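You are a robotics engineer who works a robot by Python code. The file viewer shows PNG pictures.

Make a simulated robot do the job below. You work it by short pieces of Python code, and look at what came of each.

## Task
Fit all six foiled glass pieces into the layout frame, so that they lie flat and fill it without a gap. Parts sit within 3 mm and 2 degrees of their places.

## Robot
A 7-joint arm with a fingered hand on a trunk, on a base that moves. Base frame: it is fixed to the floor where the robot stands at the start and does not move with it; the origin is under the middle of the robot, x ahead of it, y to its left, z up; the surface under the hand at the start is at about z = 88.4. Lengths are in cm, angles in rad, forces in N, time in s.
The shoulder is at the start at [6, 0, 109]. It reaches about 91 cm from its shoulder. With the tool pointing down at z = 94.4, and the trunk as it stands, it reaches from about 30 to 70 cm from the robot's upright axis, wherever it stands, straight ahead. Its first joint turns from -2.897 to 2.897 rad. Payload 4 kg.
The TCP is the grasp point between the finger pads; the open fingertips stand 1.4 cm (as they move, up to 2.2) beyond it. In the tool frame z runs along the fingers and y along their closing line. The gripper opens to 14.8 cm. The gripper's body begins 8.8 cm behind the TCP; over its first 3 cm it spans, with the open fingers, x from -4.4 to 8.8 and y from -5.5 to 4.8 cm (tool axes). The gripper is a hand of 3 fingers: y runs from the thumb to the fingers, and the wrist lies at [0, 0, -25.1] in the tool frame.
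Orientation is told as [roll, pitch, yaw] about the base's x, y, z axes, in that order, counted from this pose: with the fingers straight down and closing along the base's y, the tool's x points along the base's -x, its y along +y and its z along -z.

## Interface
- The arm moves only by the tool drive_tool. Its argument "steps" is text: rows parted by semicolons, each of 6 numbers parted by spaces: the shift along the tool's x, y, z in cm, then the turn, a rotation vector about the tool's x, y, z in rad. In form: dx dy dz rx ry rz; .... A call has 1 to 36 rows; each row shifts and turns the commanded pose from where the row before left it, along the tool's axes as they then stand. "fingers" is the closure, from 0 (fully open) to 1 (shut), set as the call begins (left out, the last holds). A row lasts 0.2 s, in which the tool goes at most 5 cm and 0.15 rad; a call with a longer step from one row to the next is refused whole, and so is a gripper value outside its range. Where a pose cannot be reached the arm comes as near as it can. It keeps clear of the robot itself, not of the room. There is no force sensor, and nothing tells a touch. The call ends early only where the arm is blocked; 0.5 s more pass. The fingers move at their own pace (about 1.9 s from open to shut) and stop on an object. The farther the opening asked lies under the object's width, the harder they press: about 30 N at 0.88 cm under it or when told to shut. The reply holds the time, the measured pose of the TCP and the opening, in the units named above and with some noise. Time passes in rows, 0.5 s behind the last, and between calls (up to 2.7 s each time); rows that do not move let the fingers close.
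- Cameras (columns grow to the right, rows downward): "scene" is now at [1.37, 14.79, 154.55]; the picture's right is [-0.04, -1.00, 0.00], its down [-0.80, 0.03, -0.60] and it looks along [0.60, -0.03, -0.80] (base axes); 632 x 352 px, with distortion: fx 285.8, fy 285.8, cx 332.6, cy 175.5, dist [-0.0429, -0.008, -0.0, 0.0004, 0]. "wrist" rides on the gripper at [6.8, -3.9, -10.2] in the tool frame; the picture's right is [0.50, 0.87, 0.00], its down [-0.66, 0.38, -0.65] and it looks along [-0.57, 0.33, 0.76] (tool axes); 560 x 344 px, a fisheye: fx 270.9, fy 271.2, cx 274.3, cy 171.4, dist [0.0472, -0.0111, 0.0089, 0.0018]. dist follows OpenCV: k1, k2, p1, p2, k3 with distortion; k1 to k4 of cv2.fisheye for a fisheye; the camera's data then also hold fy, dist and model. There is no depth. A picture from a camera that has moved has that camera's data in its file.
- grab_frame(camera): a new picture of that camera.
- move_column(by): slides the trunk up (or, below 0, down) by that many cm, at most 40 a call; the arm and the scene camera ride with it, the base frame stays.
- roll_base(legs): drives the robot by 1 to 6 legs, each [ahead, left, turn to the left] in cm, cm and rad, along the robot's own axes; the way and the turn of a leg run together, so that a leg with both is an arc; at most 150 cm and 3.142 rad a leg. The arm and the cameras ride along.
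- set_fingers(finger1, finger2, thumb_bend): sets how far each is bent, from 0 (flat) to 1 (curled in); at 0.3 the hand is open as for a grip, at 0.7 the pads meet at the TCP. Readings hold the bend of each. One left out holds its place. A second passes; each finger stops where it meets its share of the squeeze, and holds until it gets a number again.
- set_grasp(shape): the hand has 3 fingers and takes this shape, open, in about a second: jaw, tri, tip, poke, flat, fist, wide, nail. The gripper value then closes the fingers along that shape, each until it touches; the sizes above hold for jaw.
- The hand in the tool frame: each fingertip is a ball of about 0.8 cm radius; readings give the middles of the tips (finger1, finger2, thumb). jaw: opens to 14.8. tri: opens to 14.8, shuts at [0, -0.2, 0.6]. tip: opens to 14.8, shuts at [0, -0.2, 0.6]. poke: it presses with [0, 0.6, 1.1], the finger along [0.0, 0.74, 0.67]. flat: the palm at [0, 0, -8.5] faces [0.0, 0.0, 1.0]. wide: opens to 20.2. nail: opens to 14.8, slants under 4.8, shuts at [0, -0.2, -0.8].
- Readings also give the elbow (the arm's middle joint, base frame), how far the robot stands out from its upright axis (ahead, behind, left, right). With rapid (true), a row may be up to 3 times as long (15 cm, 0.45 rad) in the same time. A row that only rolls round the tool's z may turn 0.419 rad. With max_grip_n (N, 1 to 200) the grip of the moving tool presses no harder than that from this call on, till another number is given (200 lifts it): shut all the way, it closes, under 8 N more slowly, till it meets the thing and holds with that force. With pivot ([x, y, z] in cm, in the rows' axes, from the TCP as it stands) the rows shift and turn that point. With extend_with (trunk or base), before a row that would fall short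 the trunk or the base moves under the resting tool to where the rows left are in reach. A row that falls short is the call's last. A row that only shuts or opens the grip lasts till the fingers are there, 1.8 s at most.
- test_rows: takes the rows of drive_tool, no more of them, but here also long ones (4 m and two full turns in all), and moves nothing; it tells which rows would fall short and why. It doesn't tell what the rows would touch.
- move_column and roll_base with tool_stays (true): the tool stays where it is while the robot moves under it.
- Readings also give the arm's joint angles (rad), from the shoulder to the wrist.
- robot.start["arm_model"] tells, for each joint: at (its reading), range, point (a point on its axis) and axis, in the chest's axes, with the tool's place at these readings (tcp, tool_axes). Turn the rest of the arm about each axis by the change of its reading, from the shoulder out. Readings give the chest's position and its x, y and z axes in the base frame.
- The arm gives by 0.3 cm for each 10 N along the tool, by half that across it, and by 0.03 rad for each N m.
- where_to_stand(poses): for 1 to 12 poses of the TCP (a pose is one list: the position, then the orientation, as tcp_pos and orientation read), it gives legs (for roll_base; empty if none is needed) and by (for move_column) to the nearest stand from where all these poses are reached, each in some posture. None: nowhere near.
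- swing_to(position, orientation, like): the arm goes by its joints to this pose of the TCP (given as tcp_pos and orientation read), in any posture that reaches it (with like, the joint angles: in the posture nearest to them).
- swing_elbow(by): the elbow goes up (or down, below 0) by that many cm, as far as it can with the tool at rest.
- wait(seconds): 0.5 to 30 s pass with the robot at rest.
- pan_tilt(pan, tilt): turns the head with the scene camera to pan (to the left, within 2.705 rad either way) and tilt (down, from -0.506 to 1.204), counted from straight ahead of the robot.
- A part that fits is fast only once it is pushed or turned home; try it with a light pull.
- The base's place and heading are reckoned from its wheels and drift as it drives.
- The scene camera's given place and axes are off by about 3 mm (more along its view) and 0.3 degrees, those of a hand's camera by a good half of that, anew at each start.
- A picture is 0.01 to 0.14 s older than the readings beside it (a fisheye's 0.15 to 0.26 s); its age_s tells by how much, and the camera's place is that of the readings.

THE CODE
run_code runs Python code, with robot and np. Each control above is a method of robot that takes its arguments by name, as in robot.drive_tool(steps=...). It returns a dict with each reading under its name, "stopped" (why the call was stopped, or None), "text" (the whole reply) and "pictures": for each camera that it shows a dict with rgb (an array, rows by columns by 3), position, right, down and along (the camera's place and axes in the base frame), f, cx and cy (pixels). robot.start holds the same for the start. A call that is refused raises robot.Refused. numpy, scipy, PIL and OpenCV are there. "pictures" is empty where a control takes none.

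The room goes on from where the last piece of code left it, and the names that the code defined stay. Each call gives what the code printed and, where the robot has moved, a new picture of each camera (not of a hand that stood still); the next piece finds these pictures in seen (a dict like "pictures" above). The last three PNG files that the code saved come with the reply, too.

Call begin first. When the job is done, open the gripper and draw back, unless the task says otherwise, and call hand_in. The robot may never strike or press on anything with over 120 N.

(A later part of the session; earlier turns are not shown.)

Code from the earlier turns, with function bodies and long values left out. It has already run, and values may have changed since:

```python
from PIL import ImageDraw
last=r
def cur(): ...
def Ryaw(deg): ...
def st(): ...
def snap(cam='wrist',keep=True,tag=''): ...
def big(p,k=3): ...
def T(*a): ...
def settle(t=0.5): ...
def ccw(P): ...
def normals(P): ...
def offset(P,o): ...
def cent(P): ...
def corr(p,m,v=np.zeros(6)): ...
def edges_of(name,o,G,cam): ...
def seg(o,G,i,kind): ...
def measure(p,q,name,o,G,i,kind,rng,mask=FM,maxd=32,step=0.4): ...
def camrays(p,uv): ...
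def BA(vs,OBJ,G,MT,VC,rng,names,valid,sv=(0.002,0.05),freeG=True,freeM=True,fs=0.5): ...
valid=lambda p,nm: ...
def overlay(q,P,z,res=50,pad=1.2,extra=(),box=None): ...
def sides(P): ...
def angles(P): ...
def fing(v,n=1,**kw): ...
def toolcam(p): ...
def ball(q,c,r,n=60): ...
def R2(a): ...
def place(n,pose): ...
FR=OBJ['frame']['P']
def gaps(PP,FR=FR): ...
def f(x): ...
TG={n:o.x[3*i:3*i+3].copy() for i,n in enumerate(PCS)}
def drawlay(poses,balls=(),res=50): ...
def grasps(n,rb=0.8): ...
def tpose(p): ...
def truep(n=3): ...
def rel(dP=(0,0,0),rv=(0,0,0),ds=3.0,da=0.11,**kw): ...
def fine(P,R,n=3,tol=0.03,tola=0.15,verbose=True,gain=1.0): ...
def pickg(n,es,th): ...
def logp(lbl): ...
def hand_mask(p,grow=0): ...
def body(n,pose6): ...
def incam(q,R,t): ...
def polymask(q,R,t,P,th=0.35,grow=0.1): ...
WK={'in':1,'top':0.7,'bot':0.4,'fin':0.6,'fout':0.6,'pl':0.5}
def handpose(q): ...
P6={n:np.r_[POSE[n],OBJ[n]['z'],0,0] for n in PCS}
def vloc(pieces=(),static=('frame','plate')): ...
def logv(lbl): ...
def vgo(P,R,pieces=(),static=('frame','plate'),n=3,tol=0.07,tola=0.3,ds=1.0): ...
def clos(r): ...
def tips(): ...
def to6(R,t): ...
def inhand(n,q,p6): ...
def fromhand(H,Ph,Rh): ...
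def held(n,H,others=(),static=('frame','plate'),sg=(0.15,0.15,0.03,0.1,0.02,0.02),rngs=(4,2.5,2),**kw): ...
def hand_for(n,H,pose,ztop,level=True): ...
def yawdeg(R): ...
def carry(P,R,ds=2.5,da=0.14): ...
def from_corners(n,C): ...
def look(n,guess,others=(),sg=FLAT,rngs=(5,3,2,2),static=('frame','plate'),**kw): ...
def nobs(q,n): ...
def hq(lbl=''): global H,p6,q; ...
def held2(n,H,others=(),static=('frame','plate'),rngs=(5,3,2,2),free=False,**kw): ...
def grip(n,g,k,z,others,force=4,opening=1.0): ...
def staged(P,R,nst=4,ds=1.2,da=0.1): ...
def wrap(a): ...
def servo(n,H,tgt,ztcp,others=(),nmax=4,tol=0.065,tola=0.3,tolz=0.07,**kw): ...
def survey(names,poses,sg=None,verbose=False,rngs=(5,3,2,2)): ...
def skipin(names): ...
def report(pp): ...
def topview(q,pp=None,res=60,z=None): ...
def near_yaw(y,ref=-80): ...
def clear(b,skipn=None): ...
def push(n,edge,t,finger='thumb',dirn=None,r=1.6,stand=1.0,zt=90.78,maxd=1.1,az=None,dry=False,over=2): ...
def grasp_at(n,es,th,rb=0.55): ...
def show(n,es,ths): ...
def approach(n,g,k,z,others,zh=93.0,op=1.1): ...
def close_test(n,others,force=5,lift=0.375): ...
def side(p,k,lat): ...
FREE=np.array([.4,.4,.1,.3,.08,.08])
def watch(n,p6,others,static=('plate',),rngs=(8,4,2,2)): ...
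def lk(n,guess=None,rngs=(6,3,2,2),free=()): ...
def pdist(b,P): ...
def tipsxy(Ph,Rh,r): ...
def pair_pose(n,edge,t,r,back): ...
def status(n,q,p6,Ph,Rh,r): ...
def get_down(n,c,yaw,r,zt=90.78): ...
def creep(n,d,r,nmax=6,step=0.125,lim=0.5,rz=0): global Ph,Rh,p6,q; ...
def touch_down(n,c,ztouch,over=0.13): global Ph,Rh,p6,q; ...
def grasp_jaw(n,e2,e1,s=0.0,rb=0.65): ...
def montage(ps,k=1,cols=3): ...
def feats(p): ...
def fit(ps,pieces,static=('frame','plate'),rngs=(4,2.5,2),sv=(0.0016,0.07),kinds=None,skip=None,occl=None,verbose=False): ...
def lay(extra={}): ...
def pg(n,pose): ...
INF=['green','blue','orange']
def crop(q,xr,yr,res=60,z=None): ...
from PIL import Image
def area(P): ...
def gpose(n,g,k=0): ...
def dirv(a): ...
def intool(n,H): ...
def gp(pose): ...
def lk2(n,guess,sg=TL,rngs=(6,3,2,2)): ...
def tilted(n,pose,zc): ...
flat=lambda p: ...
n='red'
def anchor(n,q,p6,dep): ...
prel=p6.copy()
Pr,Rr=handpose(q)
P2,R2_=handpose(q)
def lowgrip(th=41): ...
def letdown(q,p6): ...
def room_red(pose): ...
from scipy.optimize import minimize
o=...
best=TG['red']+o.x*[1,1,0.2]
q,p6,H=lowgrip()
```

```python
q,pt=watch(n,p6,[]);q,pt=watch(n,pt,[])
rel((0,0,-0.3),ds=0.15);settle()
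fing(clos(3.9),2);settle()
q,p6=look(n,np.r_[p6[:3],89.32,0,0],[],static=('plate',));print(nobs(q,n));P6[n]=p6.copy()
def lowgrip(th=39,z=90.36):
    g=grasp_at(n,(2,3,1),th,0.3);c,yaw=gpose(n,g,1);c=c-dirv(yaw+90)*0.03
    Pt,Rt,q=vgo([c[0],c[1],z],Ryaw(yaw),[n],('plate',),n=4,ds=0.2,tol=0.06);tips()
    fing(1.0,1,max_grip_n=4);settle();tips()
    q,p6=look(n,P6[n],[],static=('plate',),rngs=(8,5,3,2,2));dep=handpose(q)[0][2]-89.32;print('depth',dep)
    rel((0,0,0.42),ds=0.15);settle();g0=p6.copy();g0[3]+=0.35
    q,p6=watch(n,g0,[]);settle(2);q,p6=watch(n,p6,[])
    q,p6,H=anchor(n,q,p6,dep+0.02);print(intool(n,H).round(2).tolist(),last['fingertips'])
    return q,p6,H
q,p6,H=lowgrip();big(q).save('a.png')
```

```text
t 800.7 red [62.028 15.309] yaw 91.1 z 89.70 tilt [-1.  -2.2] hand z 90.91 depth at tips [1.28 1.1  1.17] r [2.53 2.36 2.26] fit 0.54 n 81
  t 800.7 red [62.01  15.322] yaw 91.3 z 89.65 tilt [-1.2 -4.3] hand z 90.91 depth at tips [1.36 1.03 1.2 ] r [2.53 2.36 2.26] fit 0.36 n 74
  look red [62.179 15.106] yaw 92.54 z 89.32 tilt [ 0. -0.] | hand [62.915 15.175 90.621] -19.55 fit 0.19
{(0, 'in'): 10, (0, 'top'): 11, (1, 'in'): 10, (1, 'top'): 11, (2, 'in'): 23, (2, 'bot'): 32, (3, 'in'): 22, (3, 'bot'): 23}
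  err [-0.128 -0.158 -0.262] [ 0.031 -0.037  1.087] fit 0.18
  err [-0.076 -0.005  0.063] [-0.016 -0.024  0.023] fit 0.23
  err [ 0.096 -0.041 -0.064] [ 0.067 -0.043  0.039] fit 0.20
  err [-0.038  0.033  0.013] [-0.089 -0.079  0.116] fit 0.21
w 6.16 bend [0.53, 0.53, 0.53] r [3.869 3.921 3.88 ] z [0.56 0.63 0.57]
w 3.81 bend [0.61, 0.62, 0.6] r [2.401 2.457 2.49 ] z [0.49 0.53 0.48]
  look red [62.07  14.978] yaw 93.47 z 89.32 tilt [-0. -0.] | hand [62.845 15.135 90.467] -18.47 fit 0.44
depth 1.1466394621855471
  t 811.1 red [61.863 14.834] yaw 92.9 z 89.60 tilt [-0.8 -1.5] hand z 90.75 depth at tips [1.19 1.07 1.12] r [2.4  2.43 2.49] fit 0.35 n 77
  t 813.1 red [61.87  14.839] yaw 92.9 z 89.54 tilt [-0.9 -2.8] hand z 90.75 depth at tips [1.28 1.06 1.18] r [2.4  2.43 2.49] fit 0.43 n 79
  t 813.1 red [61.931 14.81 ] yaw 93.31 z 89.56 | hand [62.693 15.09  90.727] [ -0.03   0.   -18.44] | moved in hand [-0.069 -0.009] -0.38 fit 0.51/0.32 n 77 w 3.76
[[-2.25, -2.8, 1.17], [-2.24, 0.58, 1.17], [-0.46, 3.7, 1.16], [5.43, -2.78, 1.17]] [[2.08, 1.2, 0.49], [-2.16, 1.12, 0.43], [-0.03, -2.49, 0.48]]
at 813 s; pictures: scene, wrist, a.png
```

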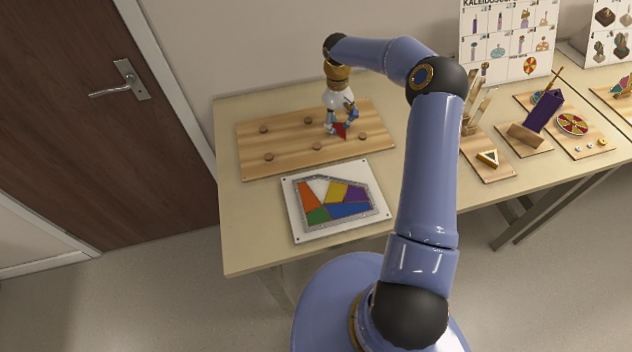

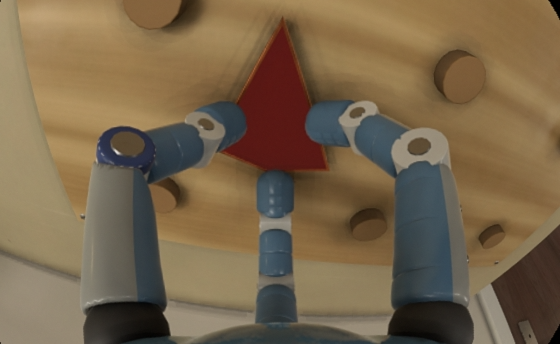

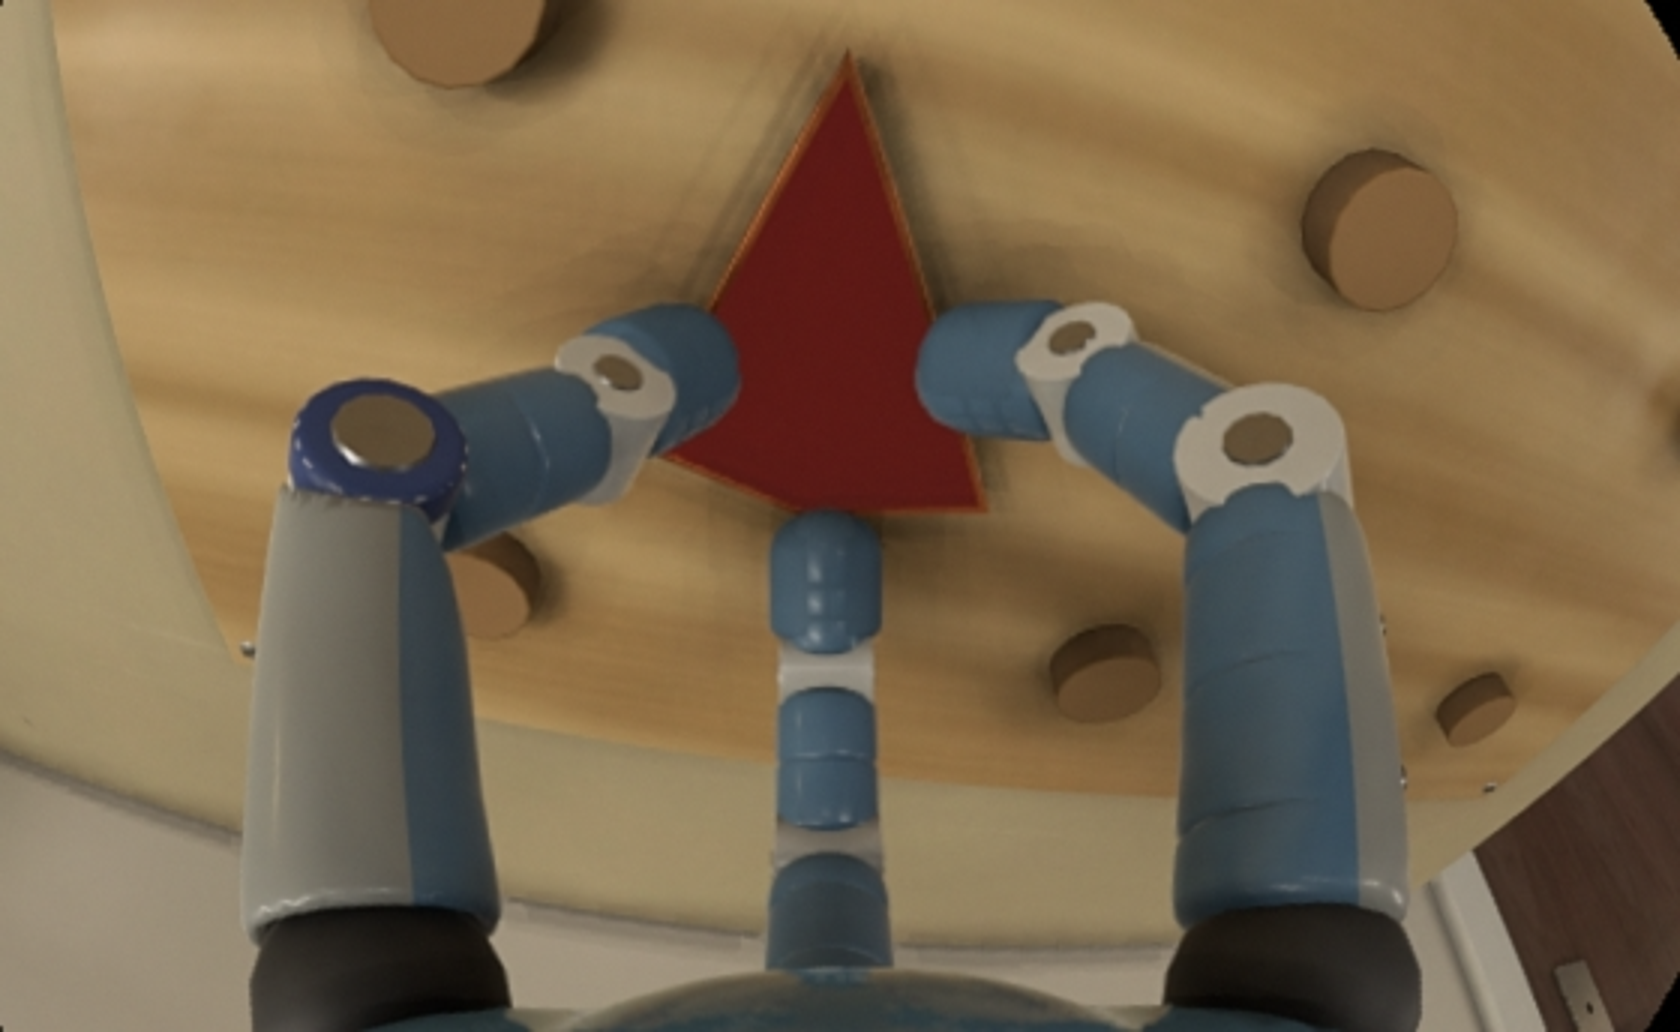

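```python
p=snap(keep=False)
qs,pp,m=fit([p],{n:(p6,FREE)},('plate',),rngs=(8,4,2,2),occl=[n],verbose=True);print(pp[n],np.degrees(pp[n][4:]),m)
q=qs[0]
I=big(q);d_=ImageDraw.Draw(I);col={'in':(0,255,255),'top':(255,255,0),'bot':(0,255,0)}
for o_ in q['obs']:
    for u_,v_ in o_[5]: d_.ellipse([(u_+.5)*3-1.5,(v_+.5)*3-1.5,(u_+.5)*3+1.5,(v_+.5)*3+1.5],fill=col.get(o_[2],(255,0,255)))
I.crop((600,0,1100,600)).resize((1000,1200),Image.LANCZOS).save('a.png')
print(FREE,WK)
```

```text
0 red 0 in 6 med -0.02 mad 0.05
    0 red 0 top 6 med 0.25 mad 0.02
    0 red 1 in 5 med -0.10 mad 0.34
    0 red 1 top 6 med 0.12 mad 0.13
    0 red 2 in 14 med 0.21 mad 0.67
    0 red 2 top 8 med -0.92 mad 0.47
    0 red 3 in 14 med 0.18 mad 0.31
    0 red 3 bot 17 med -0.89 mad 0.37
   bias [ 0.016 -0.014]
[61.865 14.832  1.621 89.574 -0.014 -0.034] [-0.79  -1.973] 0.35394491067018413
[0.4  0.4  0.1  0.3  0.08 0.08] {'in': 1, 'top': 0.5, 'bot': 0.4, 'fin': 0.6, 'fout': 0.6, 'pl': 0.5}
at 813 s; pictures: a.png
```

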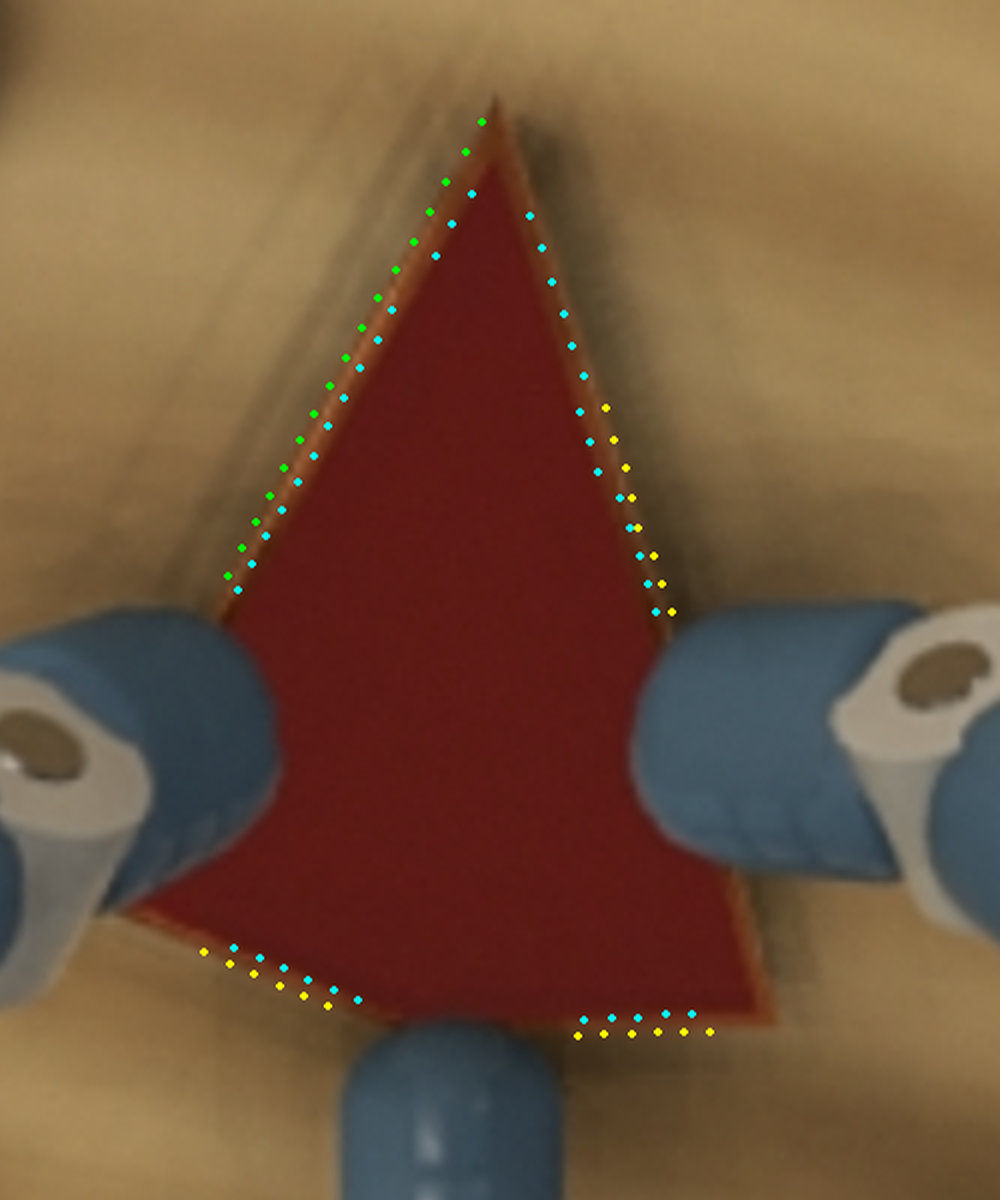

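```python
im=p['rgb'].astype(float)
for row in (40,70,90):
    print(row);print(np.c_[np.arange(286,316),im[row,286:316].astype(int),(im[row,286:316,1]/im[row,286:316,0]).round(2),feats(p)['red'][row,286:316].round(2)][[k for k in range(30) if 0.27<im[row,286+k,1]/im[row,286+k,0]<0.74 or k<2]])
```

```text
40
[[286.    89.    26.    19.     0.29   0.29]
 [287.    93.    37.    22.     0.4    0.35]
 [288.    92.    42.    21.     0.46   0.36]
 [289.    91.    46.    22.     0.51   0.38]
 [290.   105.    65.    40.     0.62   0.48]
 [291.   103.    71.    46.     0.69   0.5 ]
 [292.    88.    65.    40.     0.74   0.45]]
70
[[286.    92.    24.    19.     0.26   0.29]
 [287.    93.    26.    21.     0.28   0.3 ]
 [288.    92.    25.    21.     0.27   0.3 ]
 [289.    93.    26.    22.     0.28   0.3 ]
 [291.    92.    25.    21.     0.27   0.3 ]
 [293.    93.    26.    22.     0.28   0.3 ]
 [295.    92.    26.    19.     0.28   0.3 ]
 [296.    96.    32.    20.     0.33   0.33]
 [297.   106.    47.    26.     0.44   0.41]
 [298.   110.    56.    29.     0.51   0.45]
 [299.   113.    63.    33.     0.56   0.49]
 [300.   112.    70.    39.     0.62   0.51]
 [301.   100.    68.    41.     0.68   0.48]
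 [302.    86.    63.    38.     0.73   0.43]]
90
[[286.    93.    25.    21.     0.27   0.3 ]
 [287.    93.    25.    21.     0.27   0.3 ]
 [288.    92.    25.    21.     0.27   0.3 ]
 [290.    93.    26.    22.     0.28   0.3 ]
 [291.    91.    25.    21.     0.27   0.29]
 [292.    92.    26.    21.     0.28   0.3 ]
 [293.    91.    25.    21.     0.27   0.29]
 [294.    91.    25.    22.     0.27   0.29]
 [295.    92.    26.    22.     0.28   0.3 ]
 [296.    92.    25.    20.     0.27   0.3 ]
 [297.    92.    26.    21.     0.28   0.3 ]
 [298.    92.    26.    21.     0.28   0.3 ]
 [299.    92.    25.    21.     0.27   0.3 ]
 [300.    92.    25.    21.     0.27   0.3 ]
 [301.    91.    25.    21.     0.27   0.29]
 [302.    89.    27.    19.     0.3    0.3 ]
 [303.    90.    34.    21.     0.38   0.33]
 [304.    87.    37.    20.     0.43   0.33]
 [305.    89.    46.    24.     0.52   0.37]
 [306.    91.    55.    31.     0.6    0.41]
 [307.    84.    56.    33.     0.67   0.4 ]
 [308.    71.    51.    30.     0.72   0.36]]
at 813 s; pictures: none, as the robot has not moved
```

```python
def feats(p):
    if 'F' not in p:
        I=p['rgb'].astype(float); R_,G_,B_=I[...,0]+3,I[...,1]+3,I[...,2]+3
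        p['F']=dict(blue=(R_-B_)/255,purple=(R_-B_)/255,green=(R_-G_)/255*1.3,red=np.clip(G_/R_,0.31,0.50)*1.5,yellow=(R_-1.2*G_)/255*2,sil=np.clip(G_/R_,0.62,0.95),lum=I.mean(2)/255,pl=B_/R_*2)
    return p['F']
for i in range(2):
    p=snap(keep=False)
    qs,pp,m=fit([p],{n:(p6,FREE)},('plate',),rngs=(8,4,2,2),occl=[n],verbose=True);print(pp[n],np.degrees(pp[n][2]),np.degrees(pp[n][4:]),m,handpose(qs[0])[0])
q=qs[0]
I=big(q);d_=ImageDraw.Draw(I)
for o_ in q['obs']:
    for u_,v_ in o_[5]: d_.ellipse([(u_+.5)*3-1.5,(v_+.5)*3-1.5,(u_+.5)*3+1.5,(v_+.5)*3+1.5],fill=col.get(o_[2],(255,0,255)))
I.crop((600,0,1100,600)).resize((1000,1200),Image.LANCZOS).save('a.png')
q,p6,H1=held2(n,H,[],('plate',))
```

```text
0 red 0 in 6 med -0.06 mad 0.10
    0 red 0 top 6 med 0.15 mad 0.08
    0 red 1 in 6 med -0.10 mad 0.22
    0 red 1 top 6 med 0.12 mad 0.08
    0 red 2 in 14 med 0.00 mad 0.08
    0 red 2 bot 16 med -0.13 mad 0.36
    0 red 3 in 15 med 0.02 mad 0.09
    0 red 3 bot 17 med -0.22 mad 0.10
   bias [ 0.004 -0.006]
[61.986 14.887  1.645 89.505 -0.005 -0.012] 94.23027879235683 [-0.314 -0.705] 0.14883292034567464 [62.693 15.086 90.751]
    0 red 0 in 6 med -0.05 mad 0.10
    0 red 0 top 6 med 0.20 mad 0.06
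    0 red 1 in 6 med -0.19 mad 0.09
    0 red 1 top 6 med 0.21 mad 0.06
    0 red 2 in 14 med 0.02 mad 0.10
    0 red 2 bot 16 med -0.19 mad 0.34
    0 red 3 in 15 med 0.03 mad 0.05
    0 red 3 bot 17 med -0.24 mad 0.10
   bias [ 0.005 -0.006]
[61.989 14.886  1.644 89.498 -0.007 -0.013] 94.21097417301227 [-0.398 -0.731] 0.17214665657674733 [62.693 15.086 90.752]
  t 813.1 red [61.952 14.883] yaw 94.31 z 89.59 | hand [62.694 15.087 90.758] [ -0.03  -0.01 -18.44] | moved in hand [0.005 0.079] -1.00 fit 0.16/0.14 n 85 w 3.76
at 813 s; pictures: a.png
```

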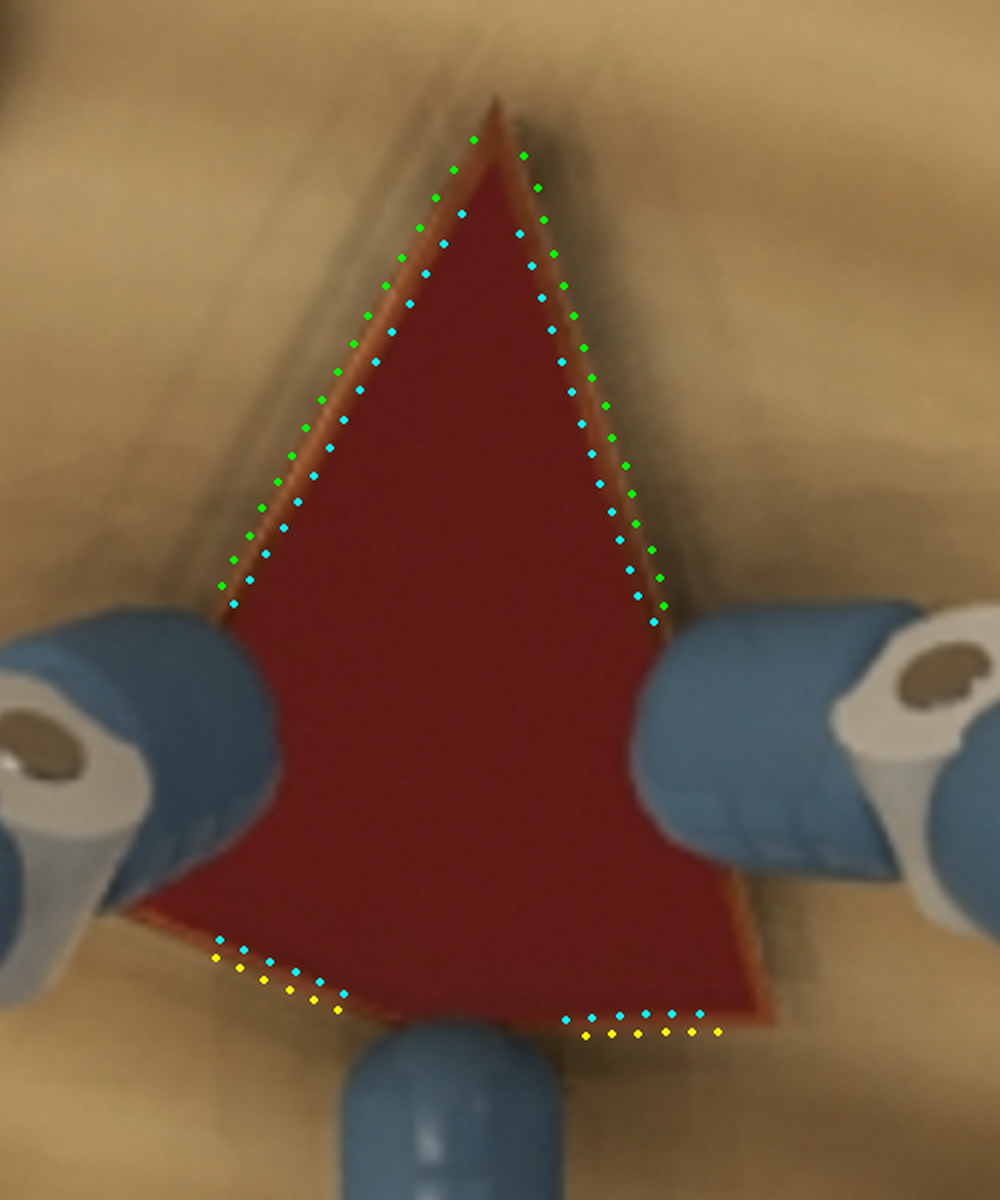

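```python
H=H1
rel((0,0,0.12),ds=0.15);settle();q,p6,H1=held2(n,H,[],('plate',))
q,p6=letdown(q,p6)
p=snap(keep=False);qs,pp,m=fit([p],{n:(p6,FREE)},('plate',),rngs=(4,2,2),verbose=True);print(pp[n],np.degrees(pp[n][2]),np.degrees(pp[n][4:]),m,handpose(qs[0])[0])
overlay(q,place(n,p6[:3]),p6[3],res=90).save('a.png')
```

```text
t 814.3 red [61.932 14.795] yaw 94.17 z 89.67 | hand [62.676 14.997 90.838] [ -0.     0.19 -18.58] | moved in hand [-0.002 -0.001] 0.01 fit 0.17/0.15 n 85 w 3.76
  look red [61.932 14.702] yaw 93.95 z 89.32 tilt [-0.  0.] | hand [62.677 14.999 90.867] -18.58 fit 0.12
RELEASE err [-0.002 -0.095] -0.21025121329846408 from 0.3527571043934188
    0 red 0 in 10 med -0.01 mad 0.06
    0 red 0 top 11 med 0.17 mad 0.10
    0 red 1 in 10 med -0.08 mad 0.03
    0 red 1 top 11 med 0.09 mad 0.12
    0 red 2 in 29 med 0.01 mad 0.08
    0 red 2 bot 32 med -0.09 mad 0.44
    0 red 3 in 16 med 0.03 mad 0.05
    0 red 3 bot 18 med -0.26 mad 0.17
   bias [ 0.004 -0.006]
[61.96  14.705  1.64  89.224 -0.003 -0.003] 93.96170105758816 [-0.165 -0.197] 0.11962693608595926 [62.675 14.996 90.832]
at 816 s; pictures: scene, wrist, a.png
```

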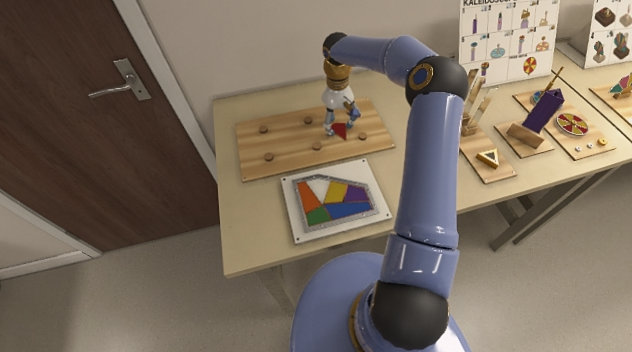

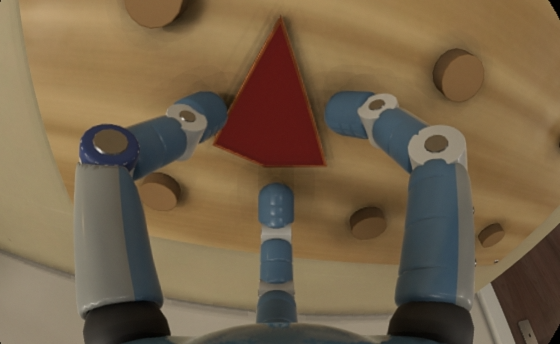

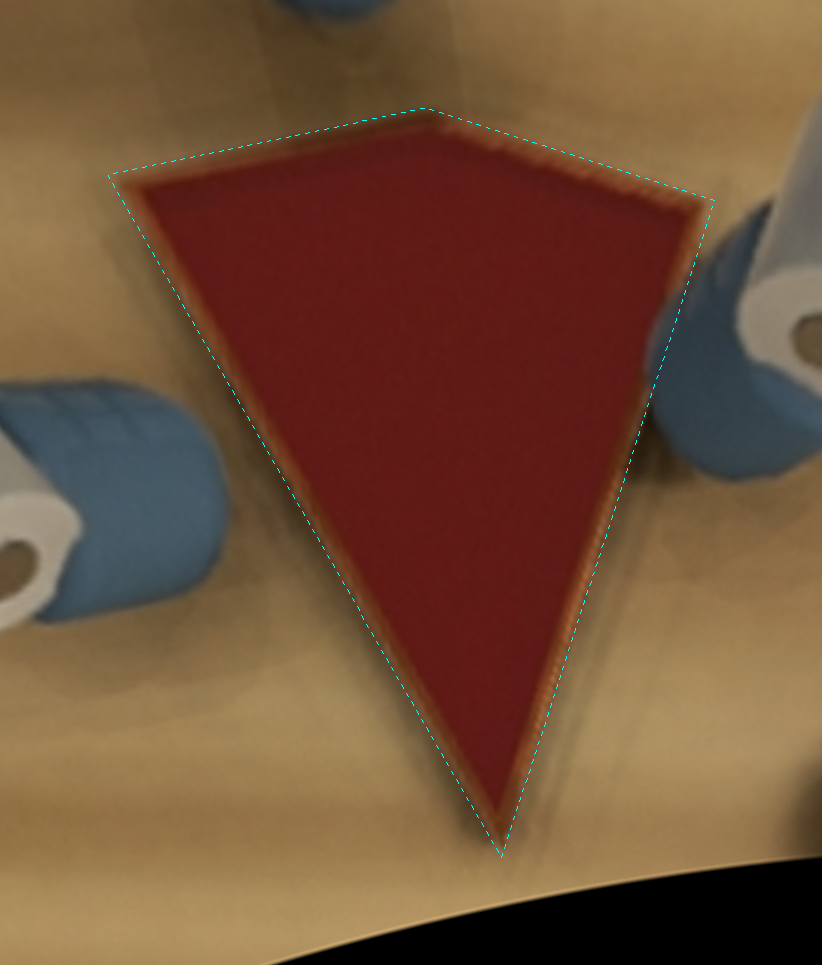

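```python
fing(clos(3.9),2)
q,p6,H=lowgrip(th=39,z=90.37)
p=snap(keep=False);qs,pp,m=fit([p],{n:(p6,FREE)},('plate',),rngs=(4,2,2),occl=[n]);print(pp[n],np.degrees(pp[n][4:]),m,handpose(qs[0])[0])
big(q).save('a.png')
```

```text
err [-0.136 -0.371 -0.497] [-0.06  -0.177  1.533] fit 0.14
  err [-0.047  0.007 -0.021] [-0.011 -0.054 -0.082] fit 0.19
w 6.17 bend [0.53, 0.53, 0.53] r [3.941 3.871 3.89 ] z [0.54 0.61 0.59]
w 3.51 bend [0.61, 0.61, 0.61] r [2.494 2.523 2.4  ] z [0.55 0.45 0.54]
  look red [62.138 14.616] yaw 94.93 z 89.32 tilt [-0.  0.] | hand [62.698 14.712 90.592] -16.98 fit 0.19
depth 1.2721745665991762
  t 822.1 red [62.04  14.547] yaw 95.2 z 89.45 tilt [-0.5  0.1] hand z 90.69 depth at tips [1.25 1.25 1.22] r [2.38 2.52 2.44] fit 0.20 n 85
  t 824.1 red [62.045 14.551] yaw 95.2 z 89.40 tilt [-0.5 -0.8] hand z 90.68 depth at tips [1.31 1.25 1.27] r [2.38 2.52 2.44] fit 0.16 n 86
  t 824.1 red [62.065 14.553] yaw 95.20 z 89.38 | hand [62.646 14.711 90.668] [ -0.04   0.   -16.84] | moved in hand [-0.02   0.008] -0.02 fit 0.19/0.15 n 85 w 3.45
[[-2.38, -2.6, 1.29], [-2.36, 0.79, 1.29], [-0.56, 3.89, 1.29], [5.29, -2.62, 1.29]] [[2.06, 1.19, 0.6], [-2.23, 1.18, 0.45], [0.02, -2.44, 0.61]]
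[62.065 14.557  1.661 89.349 -0.009 -0.022] [-0.53  -1.234] 0.13025137054013675 [62.647 14.711 90.678]
at 824 s; pictures: scene, wrist, a.png
```

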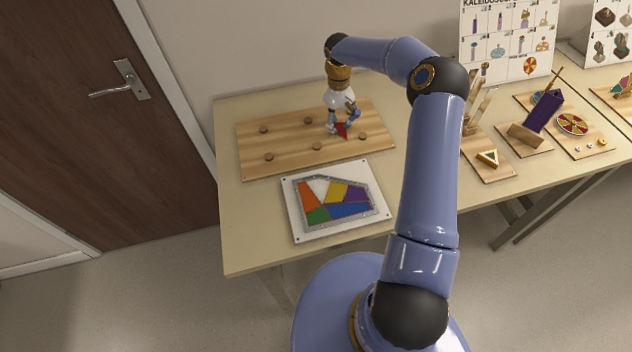

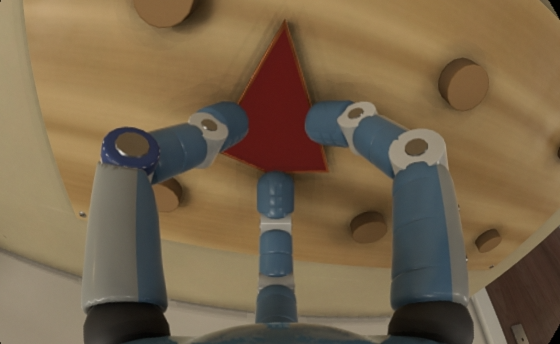

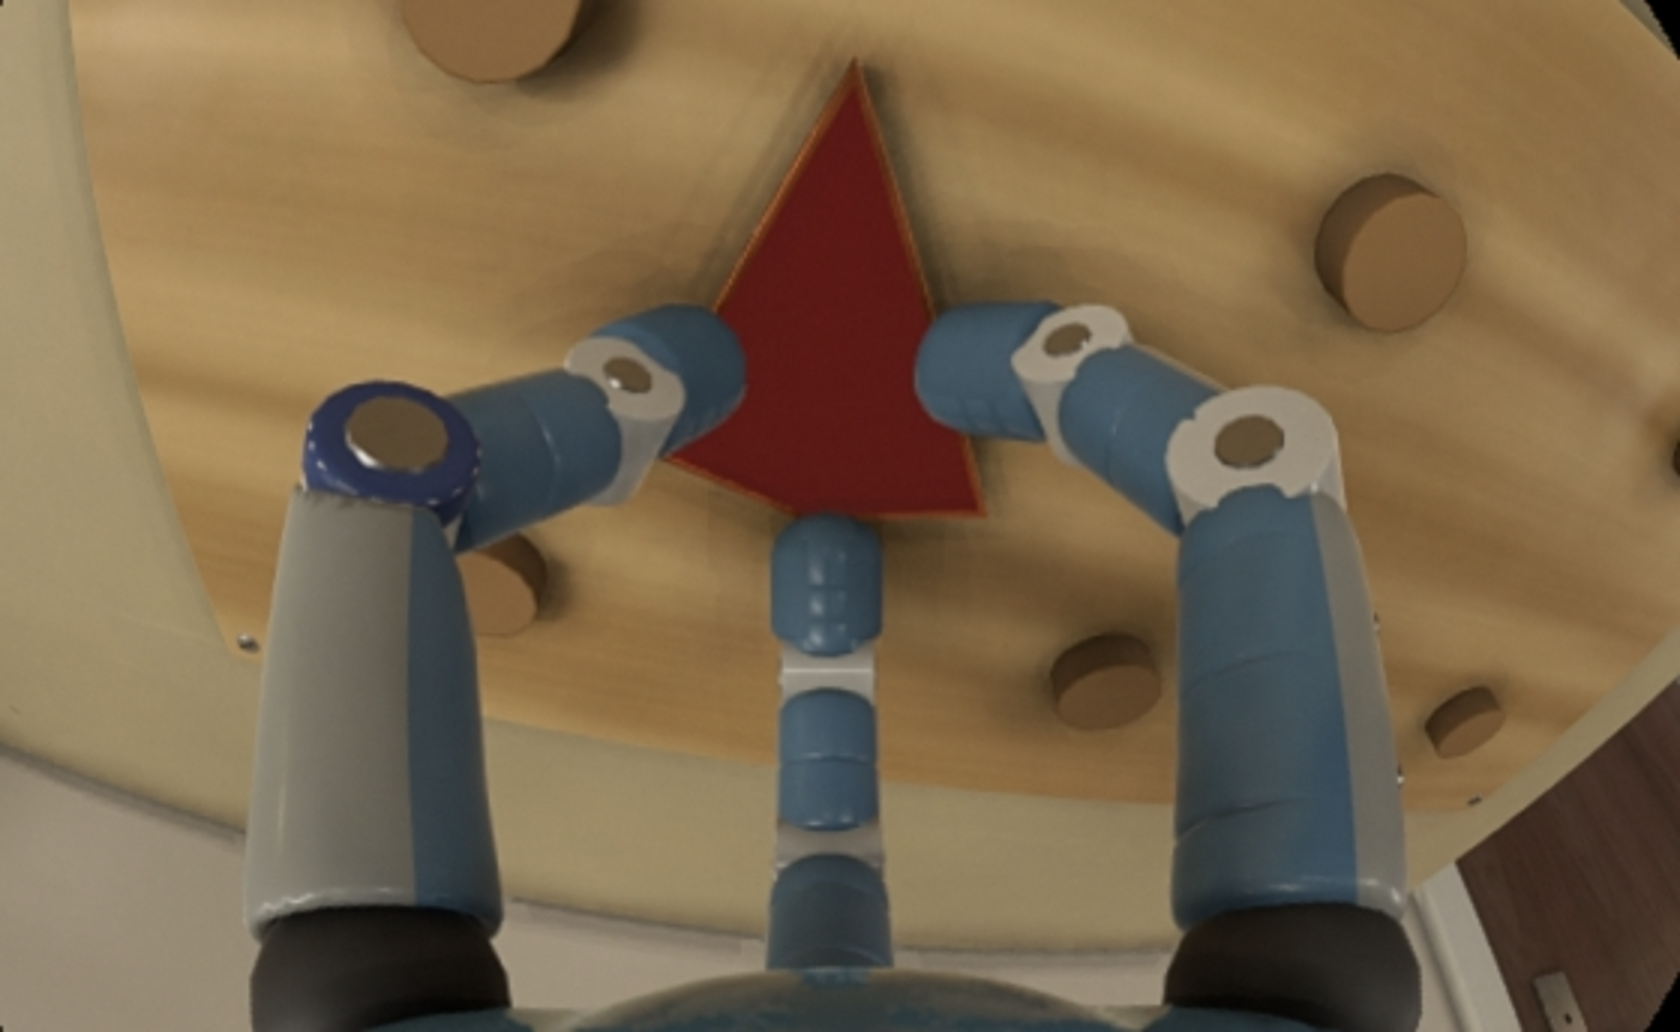

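```python
rel((0,0,0.4),ds=0.15);settle();g0=p6.copy();g0[3]+=0.35
q,pt=watch(n,g0,[]);settle(3);q,pt=watch(n,pt,[]);settle(3);q,pt=watch(n,pt,[])
q,p6,H1=held2(n,H,[],('plate',));print(last['fingertips'])
big(q).save('a.png')
```

```text
t 825.5 red [62.124 14.481] yaw 95.1 z 89.73 tilt [-0.4 -1.7] hand z 91.10 depth at tips [1.42 1.29 1.36] r [2.38 2.52 2.44] fit 0.13 n 86
  t 828.5 red [62.129 14.483] yaw 95.0 z 89.69 tilt [-0.5 -2.6] hand z 91.10 depth at tips [1.48 1.28 1.39] r [2.38 2.52 2.44] fit 0.14 n 86
  t 831.5 red [62.137 14.487] yaw 95.1 z 89.66 tilt [-0.5 -3.1] hand z 91.10 depth at tips [1.51 1.28 1.43] r [2.38 2.52 2.44] fit 0.13 n 86
  t 831.5 red [62.109 14.468] yaw 95.12 z 89.80 | hand [62.689 14.626 91.093] [  0.05   0.04 -16.95] | moved in hand [-0.003 -0.002] -0.03 fit 0.23/0.21 n 85 w 3.45
[[2.06, 1.19, 0.6], [-2.23, 1.18, 0.45], [0.02, -2.44, 0.61]]
at 832 s; pictures: scene, wrist, a.png
```

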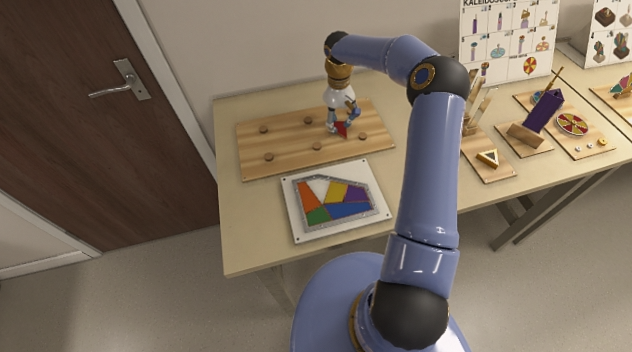

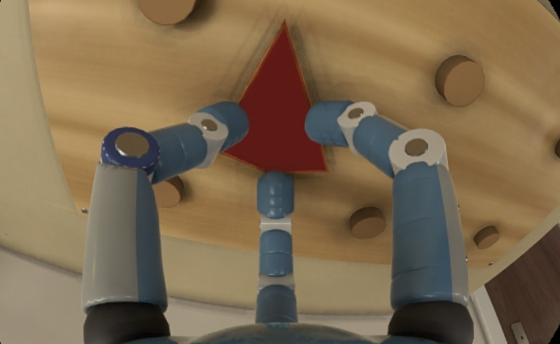

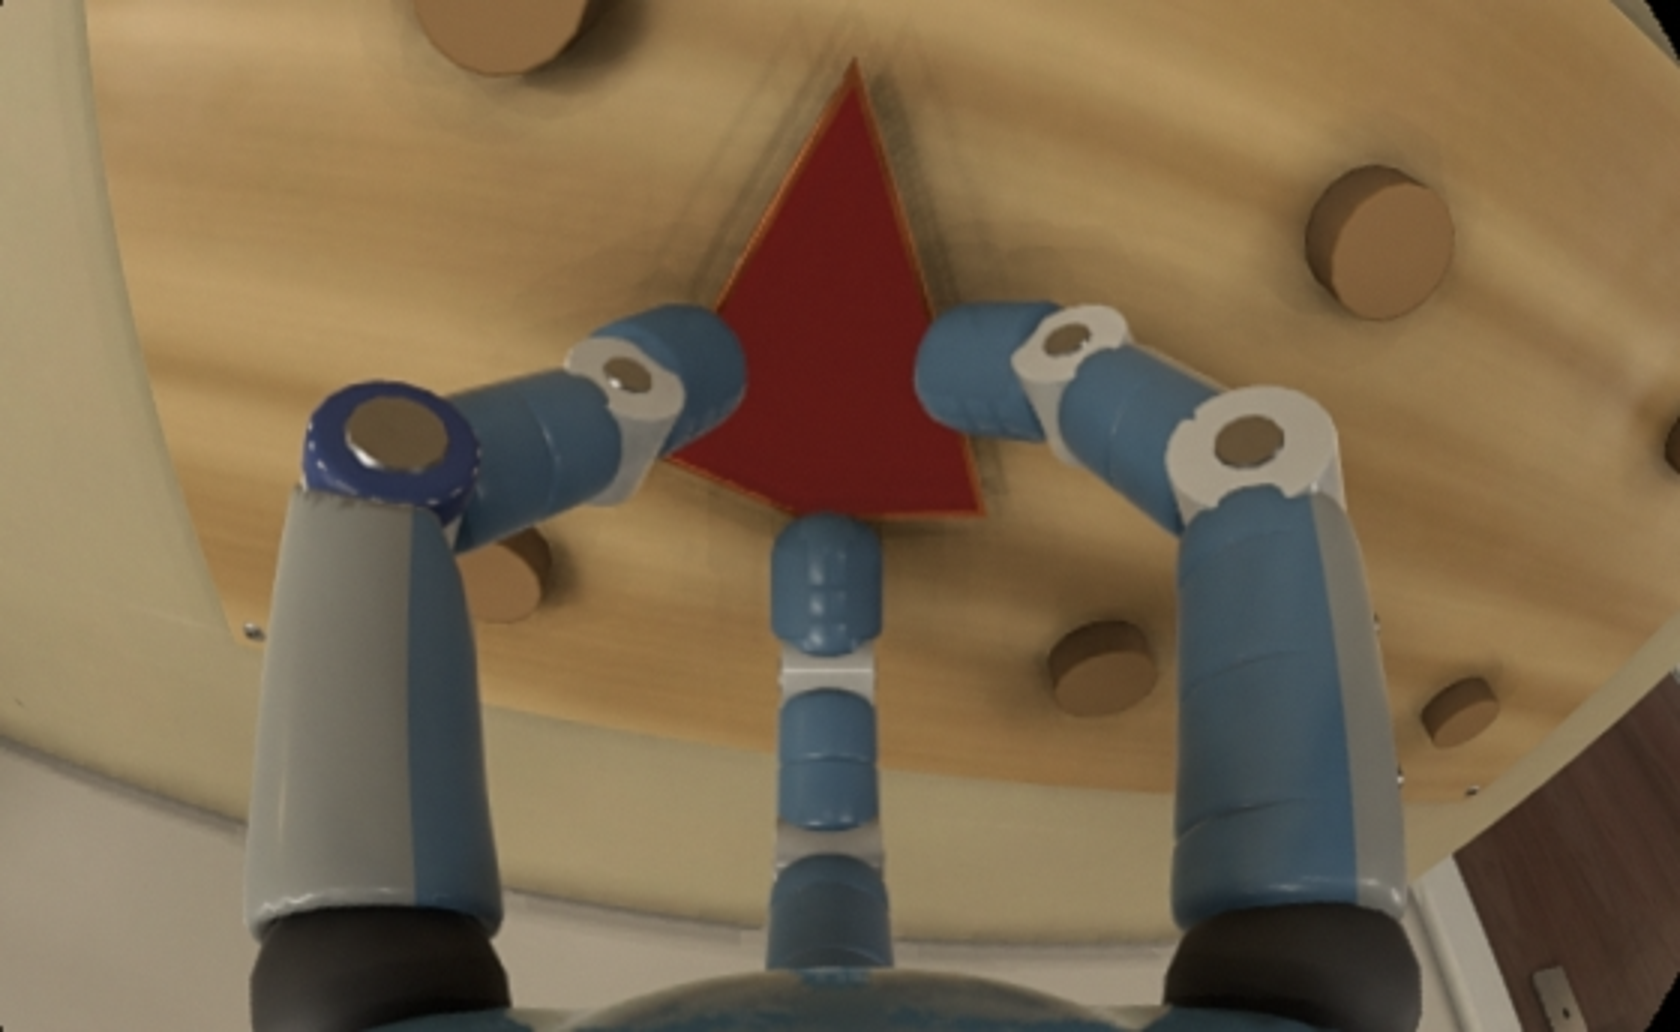

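```python
rel((0,0,92.15-cur()[0][2]),ds=0.4);settle()
tgt=best.copy();tgt[:2]+=[0.0,0.035]
Pg,Rg=hand_for(n,H,tgt,90.85,level=False);print(Pg,yawdeg(Rg))
ok=staged(Pg,Rg,nst=5);print(ok);settle()
q,p6,H1=held2(n,H,INF,skip=skipin(INF));print(room_red(p6[:3]).round(2));big(q).save('a.png')
```

```text
[43.166 26.538 92.142] -32.25436879688796
   stage 1 [58.71, 16.95, 92.12] w 3.45
   stage 2 [54.85, 19.37, 92.42] w 3.44
   stage 3 [50.99, 21.67, 92.21] w 3.44
   stage 4 [47.05, 24.19, 91.89] w 3.44
   stage 5 [43.16, 26.6, 92.19] w 3.44
True
  t 839.6 red [42.573 26.536] yaw 79.91 z 90.96 | hand [43.183 26.562 92.25 ] [ -0.03   0.29 -32.15] | moved in hand [-0.013 -0.027] -0.02 fit 0.14/0.14 n 85 w 3.44
[0.18 0.19 0.19 0.15 0.13 0.13 0.16 0.22]
at 840 s; pictures: scene, wrist, a.png
```

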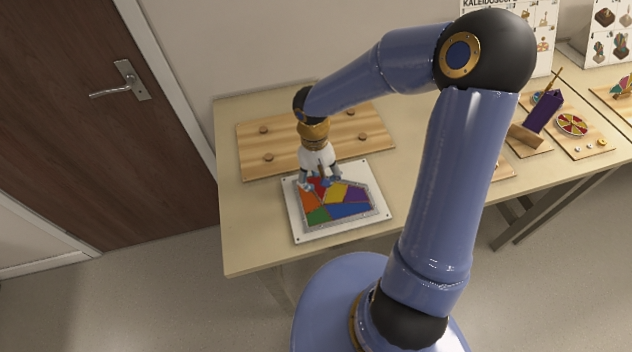

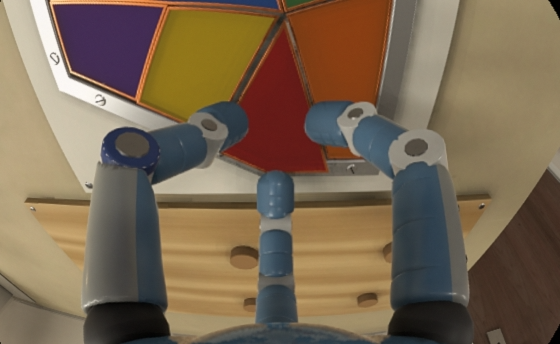

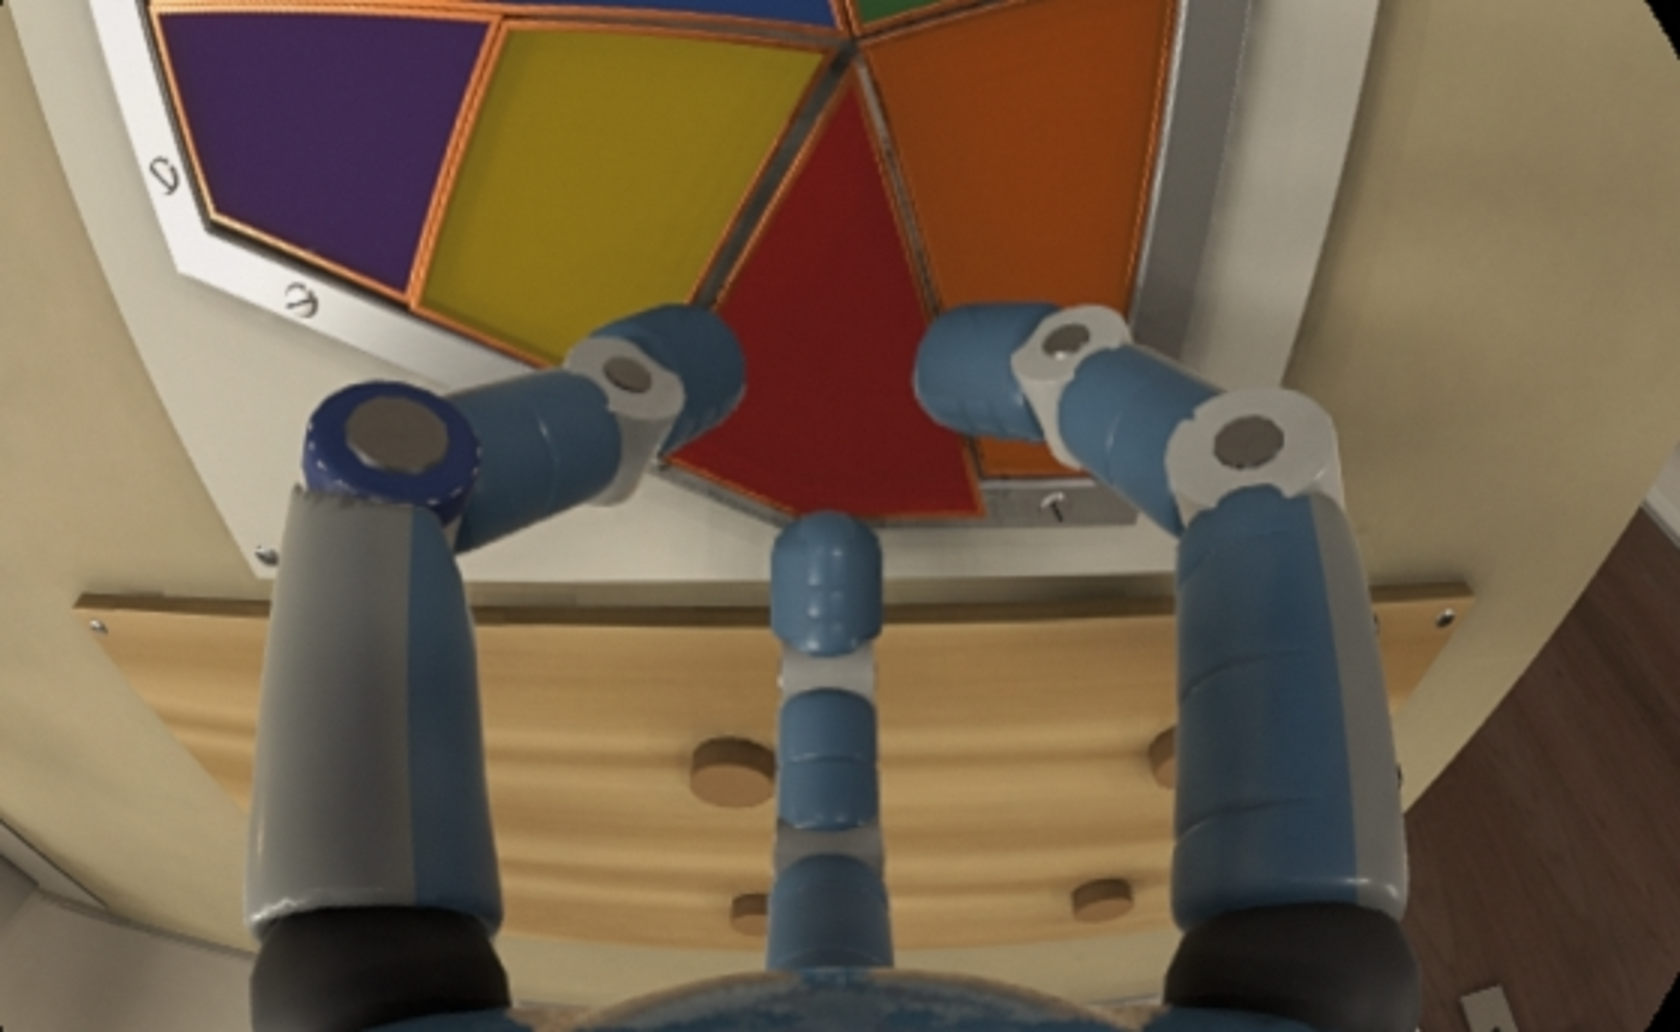

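```python
q,p6,H1=servo(n,H,tgt,91.8,INF,nmax=1,tol=0.05,tolz=0.1,skip=skipin(INF))
q,p6,H1=servo(n,H,tgt,91.58,INF,nmax=3,tol=0.05,tolz=0.08,skip=skipin(INF));print(room_red(p6[:3]).round(2))
big(q).save('a.png')
```

```text
t 840.1 red [42.587 26.523] yaw 79.90 z 90.94 | hand [43.189 26.551 92.238] [  0.14  -0.15 -32.15] | moved in hand [-0.012 -0.029] -0.00 fit 0.14/0.14 n 85 w 3.44
     err [-0.023  0.018] -0.11 deg, z -0.44
  t 841.3 red [42.541 26.558] yaw 79.90 z 90.54 | hand [43.146 26.583 91.831] [  0.06  -0.14 -32.21] | moved in hand [-0.008 -0.026] -0.06 fit 0.12/0.10 n 74 w 3.44
     err [ 0.023 -0.018] -0.11 deg, z -0.03
  t 841.8 red [42.542 26.555] yaw 79.86 z 90.54 | hand [43.148 26.583 91.83 ] [  0.07  -0.13 -32.21] | moved in hand [-0.009 -0.029] -0.02 fit 0.11/0.10 n 75 w 3.44
     err [ 0.023 -0.014] -0.07 deg, z -0.25
  t 843.2 red [42.56  26.575] yaw 79.97 z 90.25 | hand [43.167 26.603 91.547] [  0.13  -0.14 -32.06] | moved in hand [-0.008 -0.031] 0.01 fit 0.15/0.12 n 75 w 3.44
     err [ 0.004 -0.034] -0.18 deg, z 0.03
[0.21 0.22 0.21 0.17 0.08 0.09 0.18 0.25]
at 843 s; pictures: scene, wrist, a.png
```

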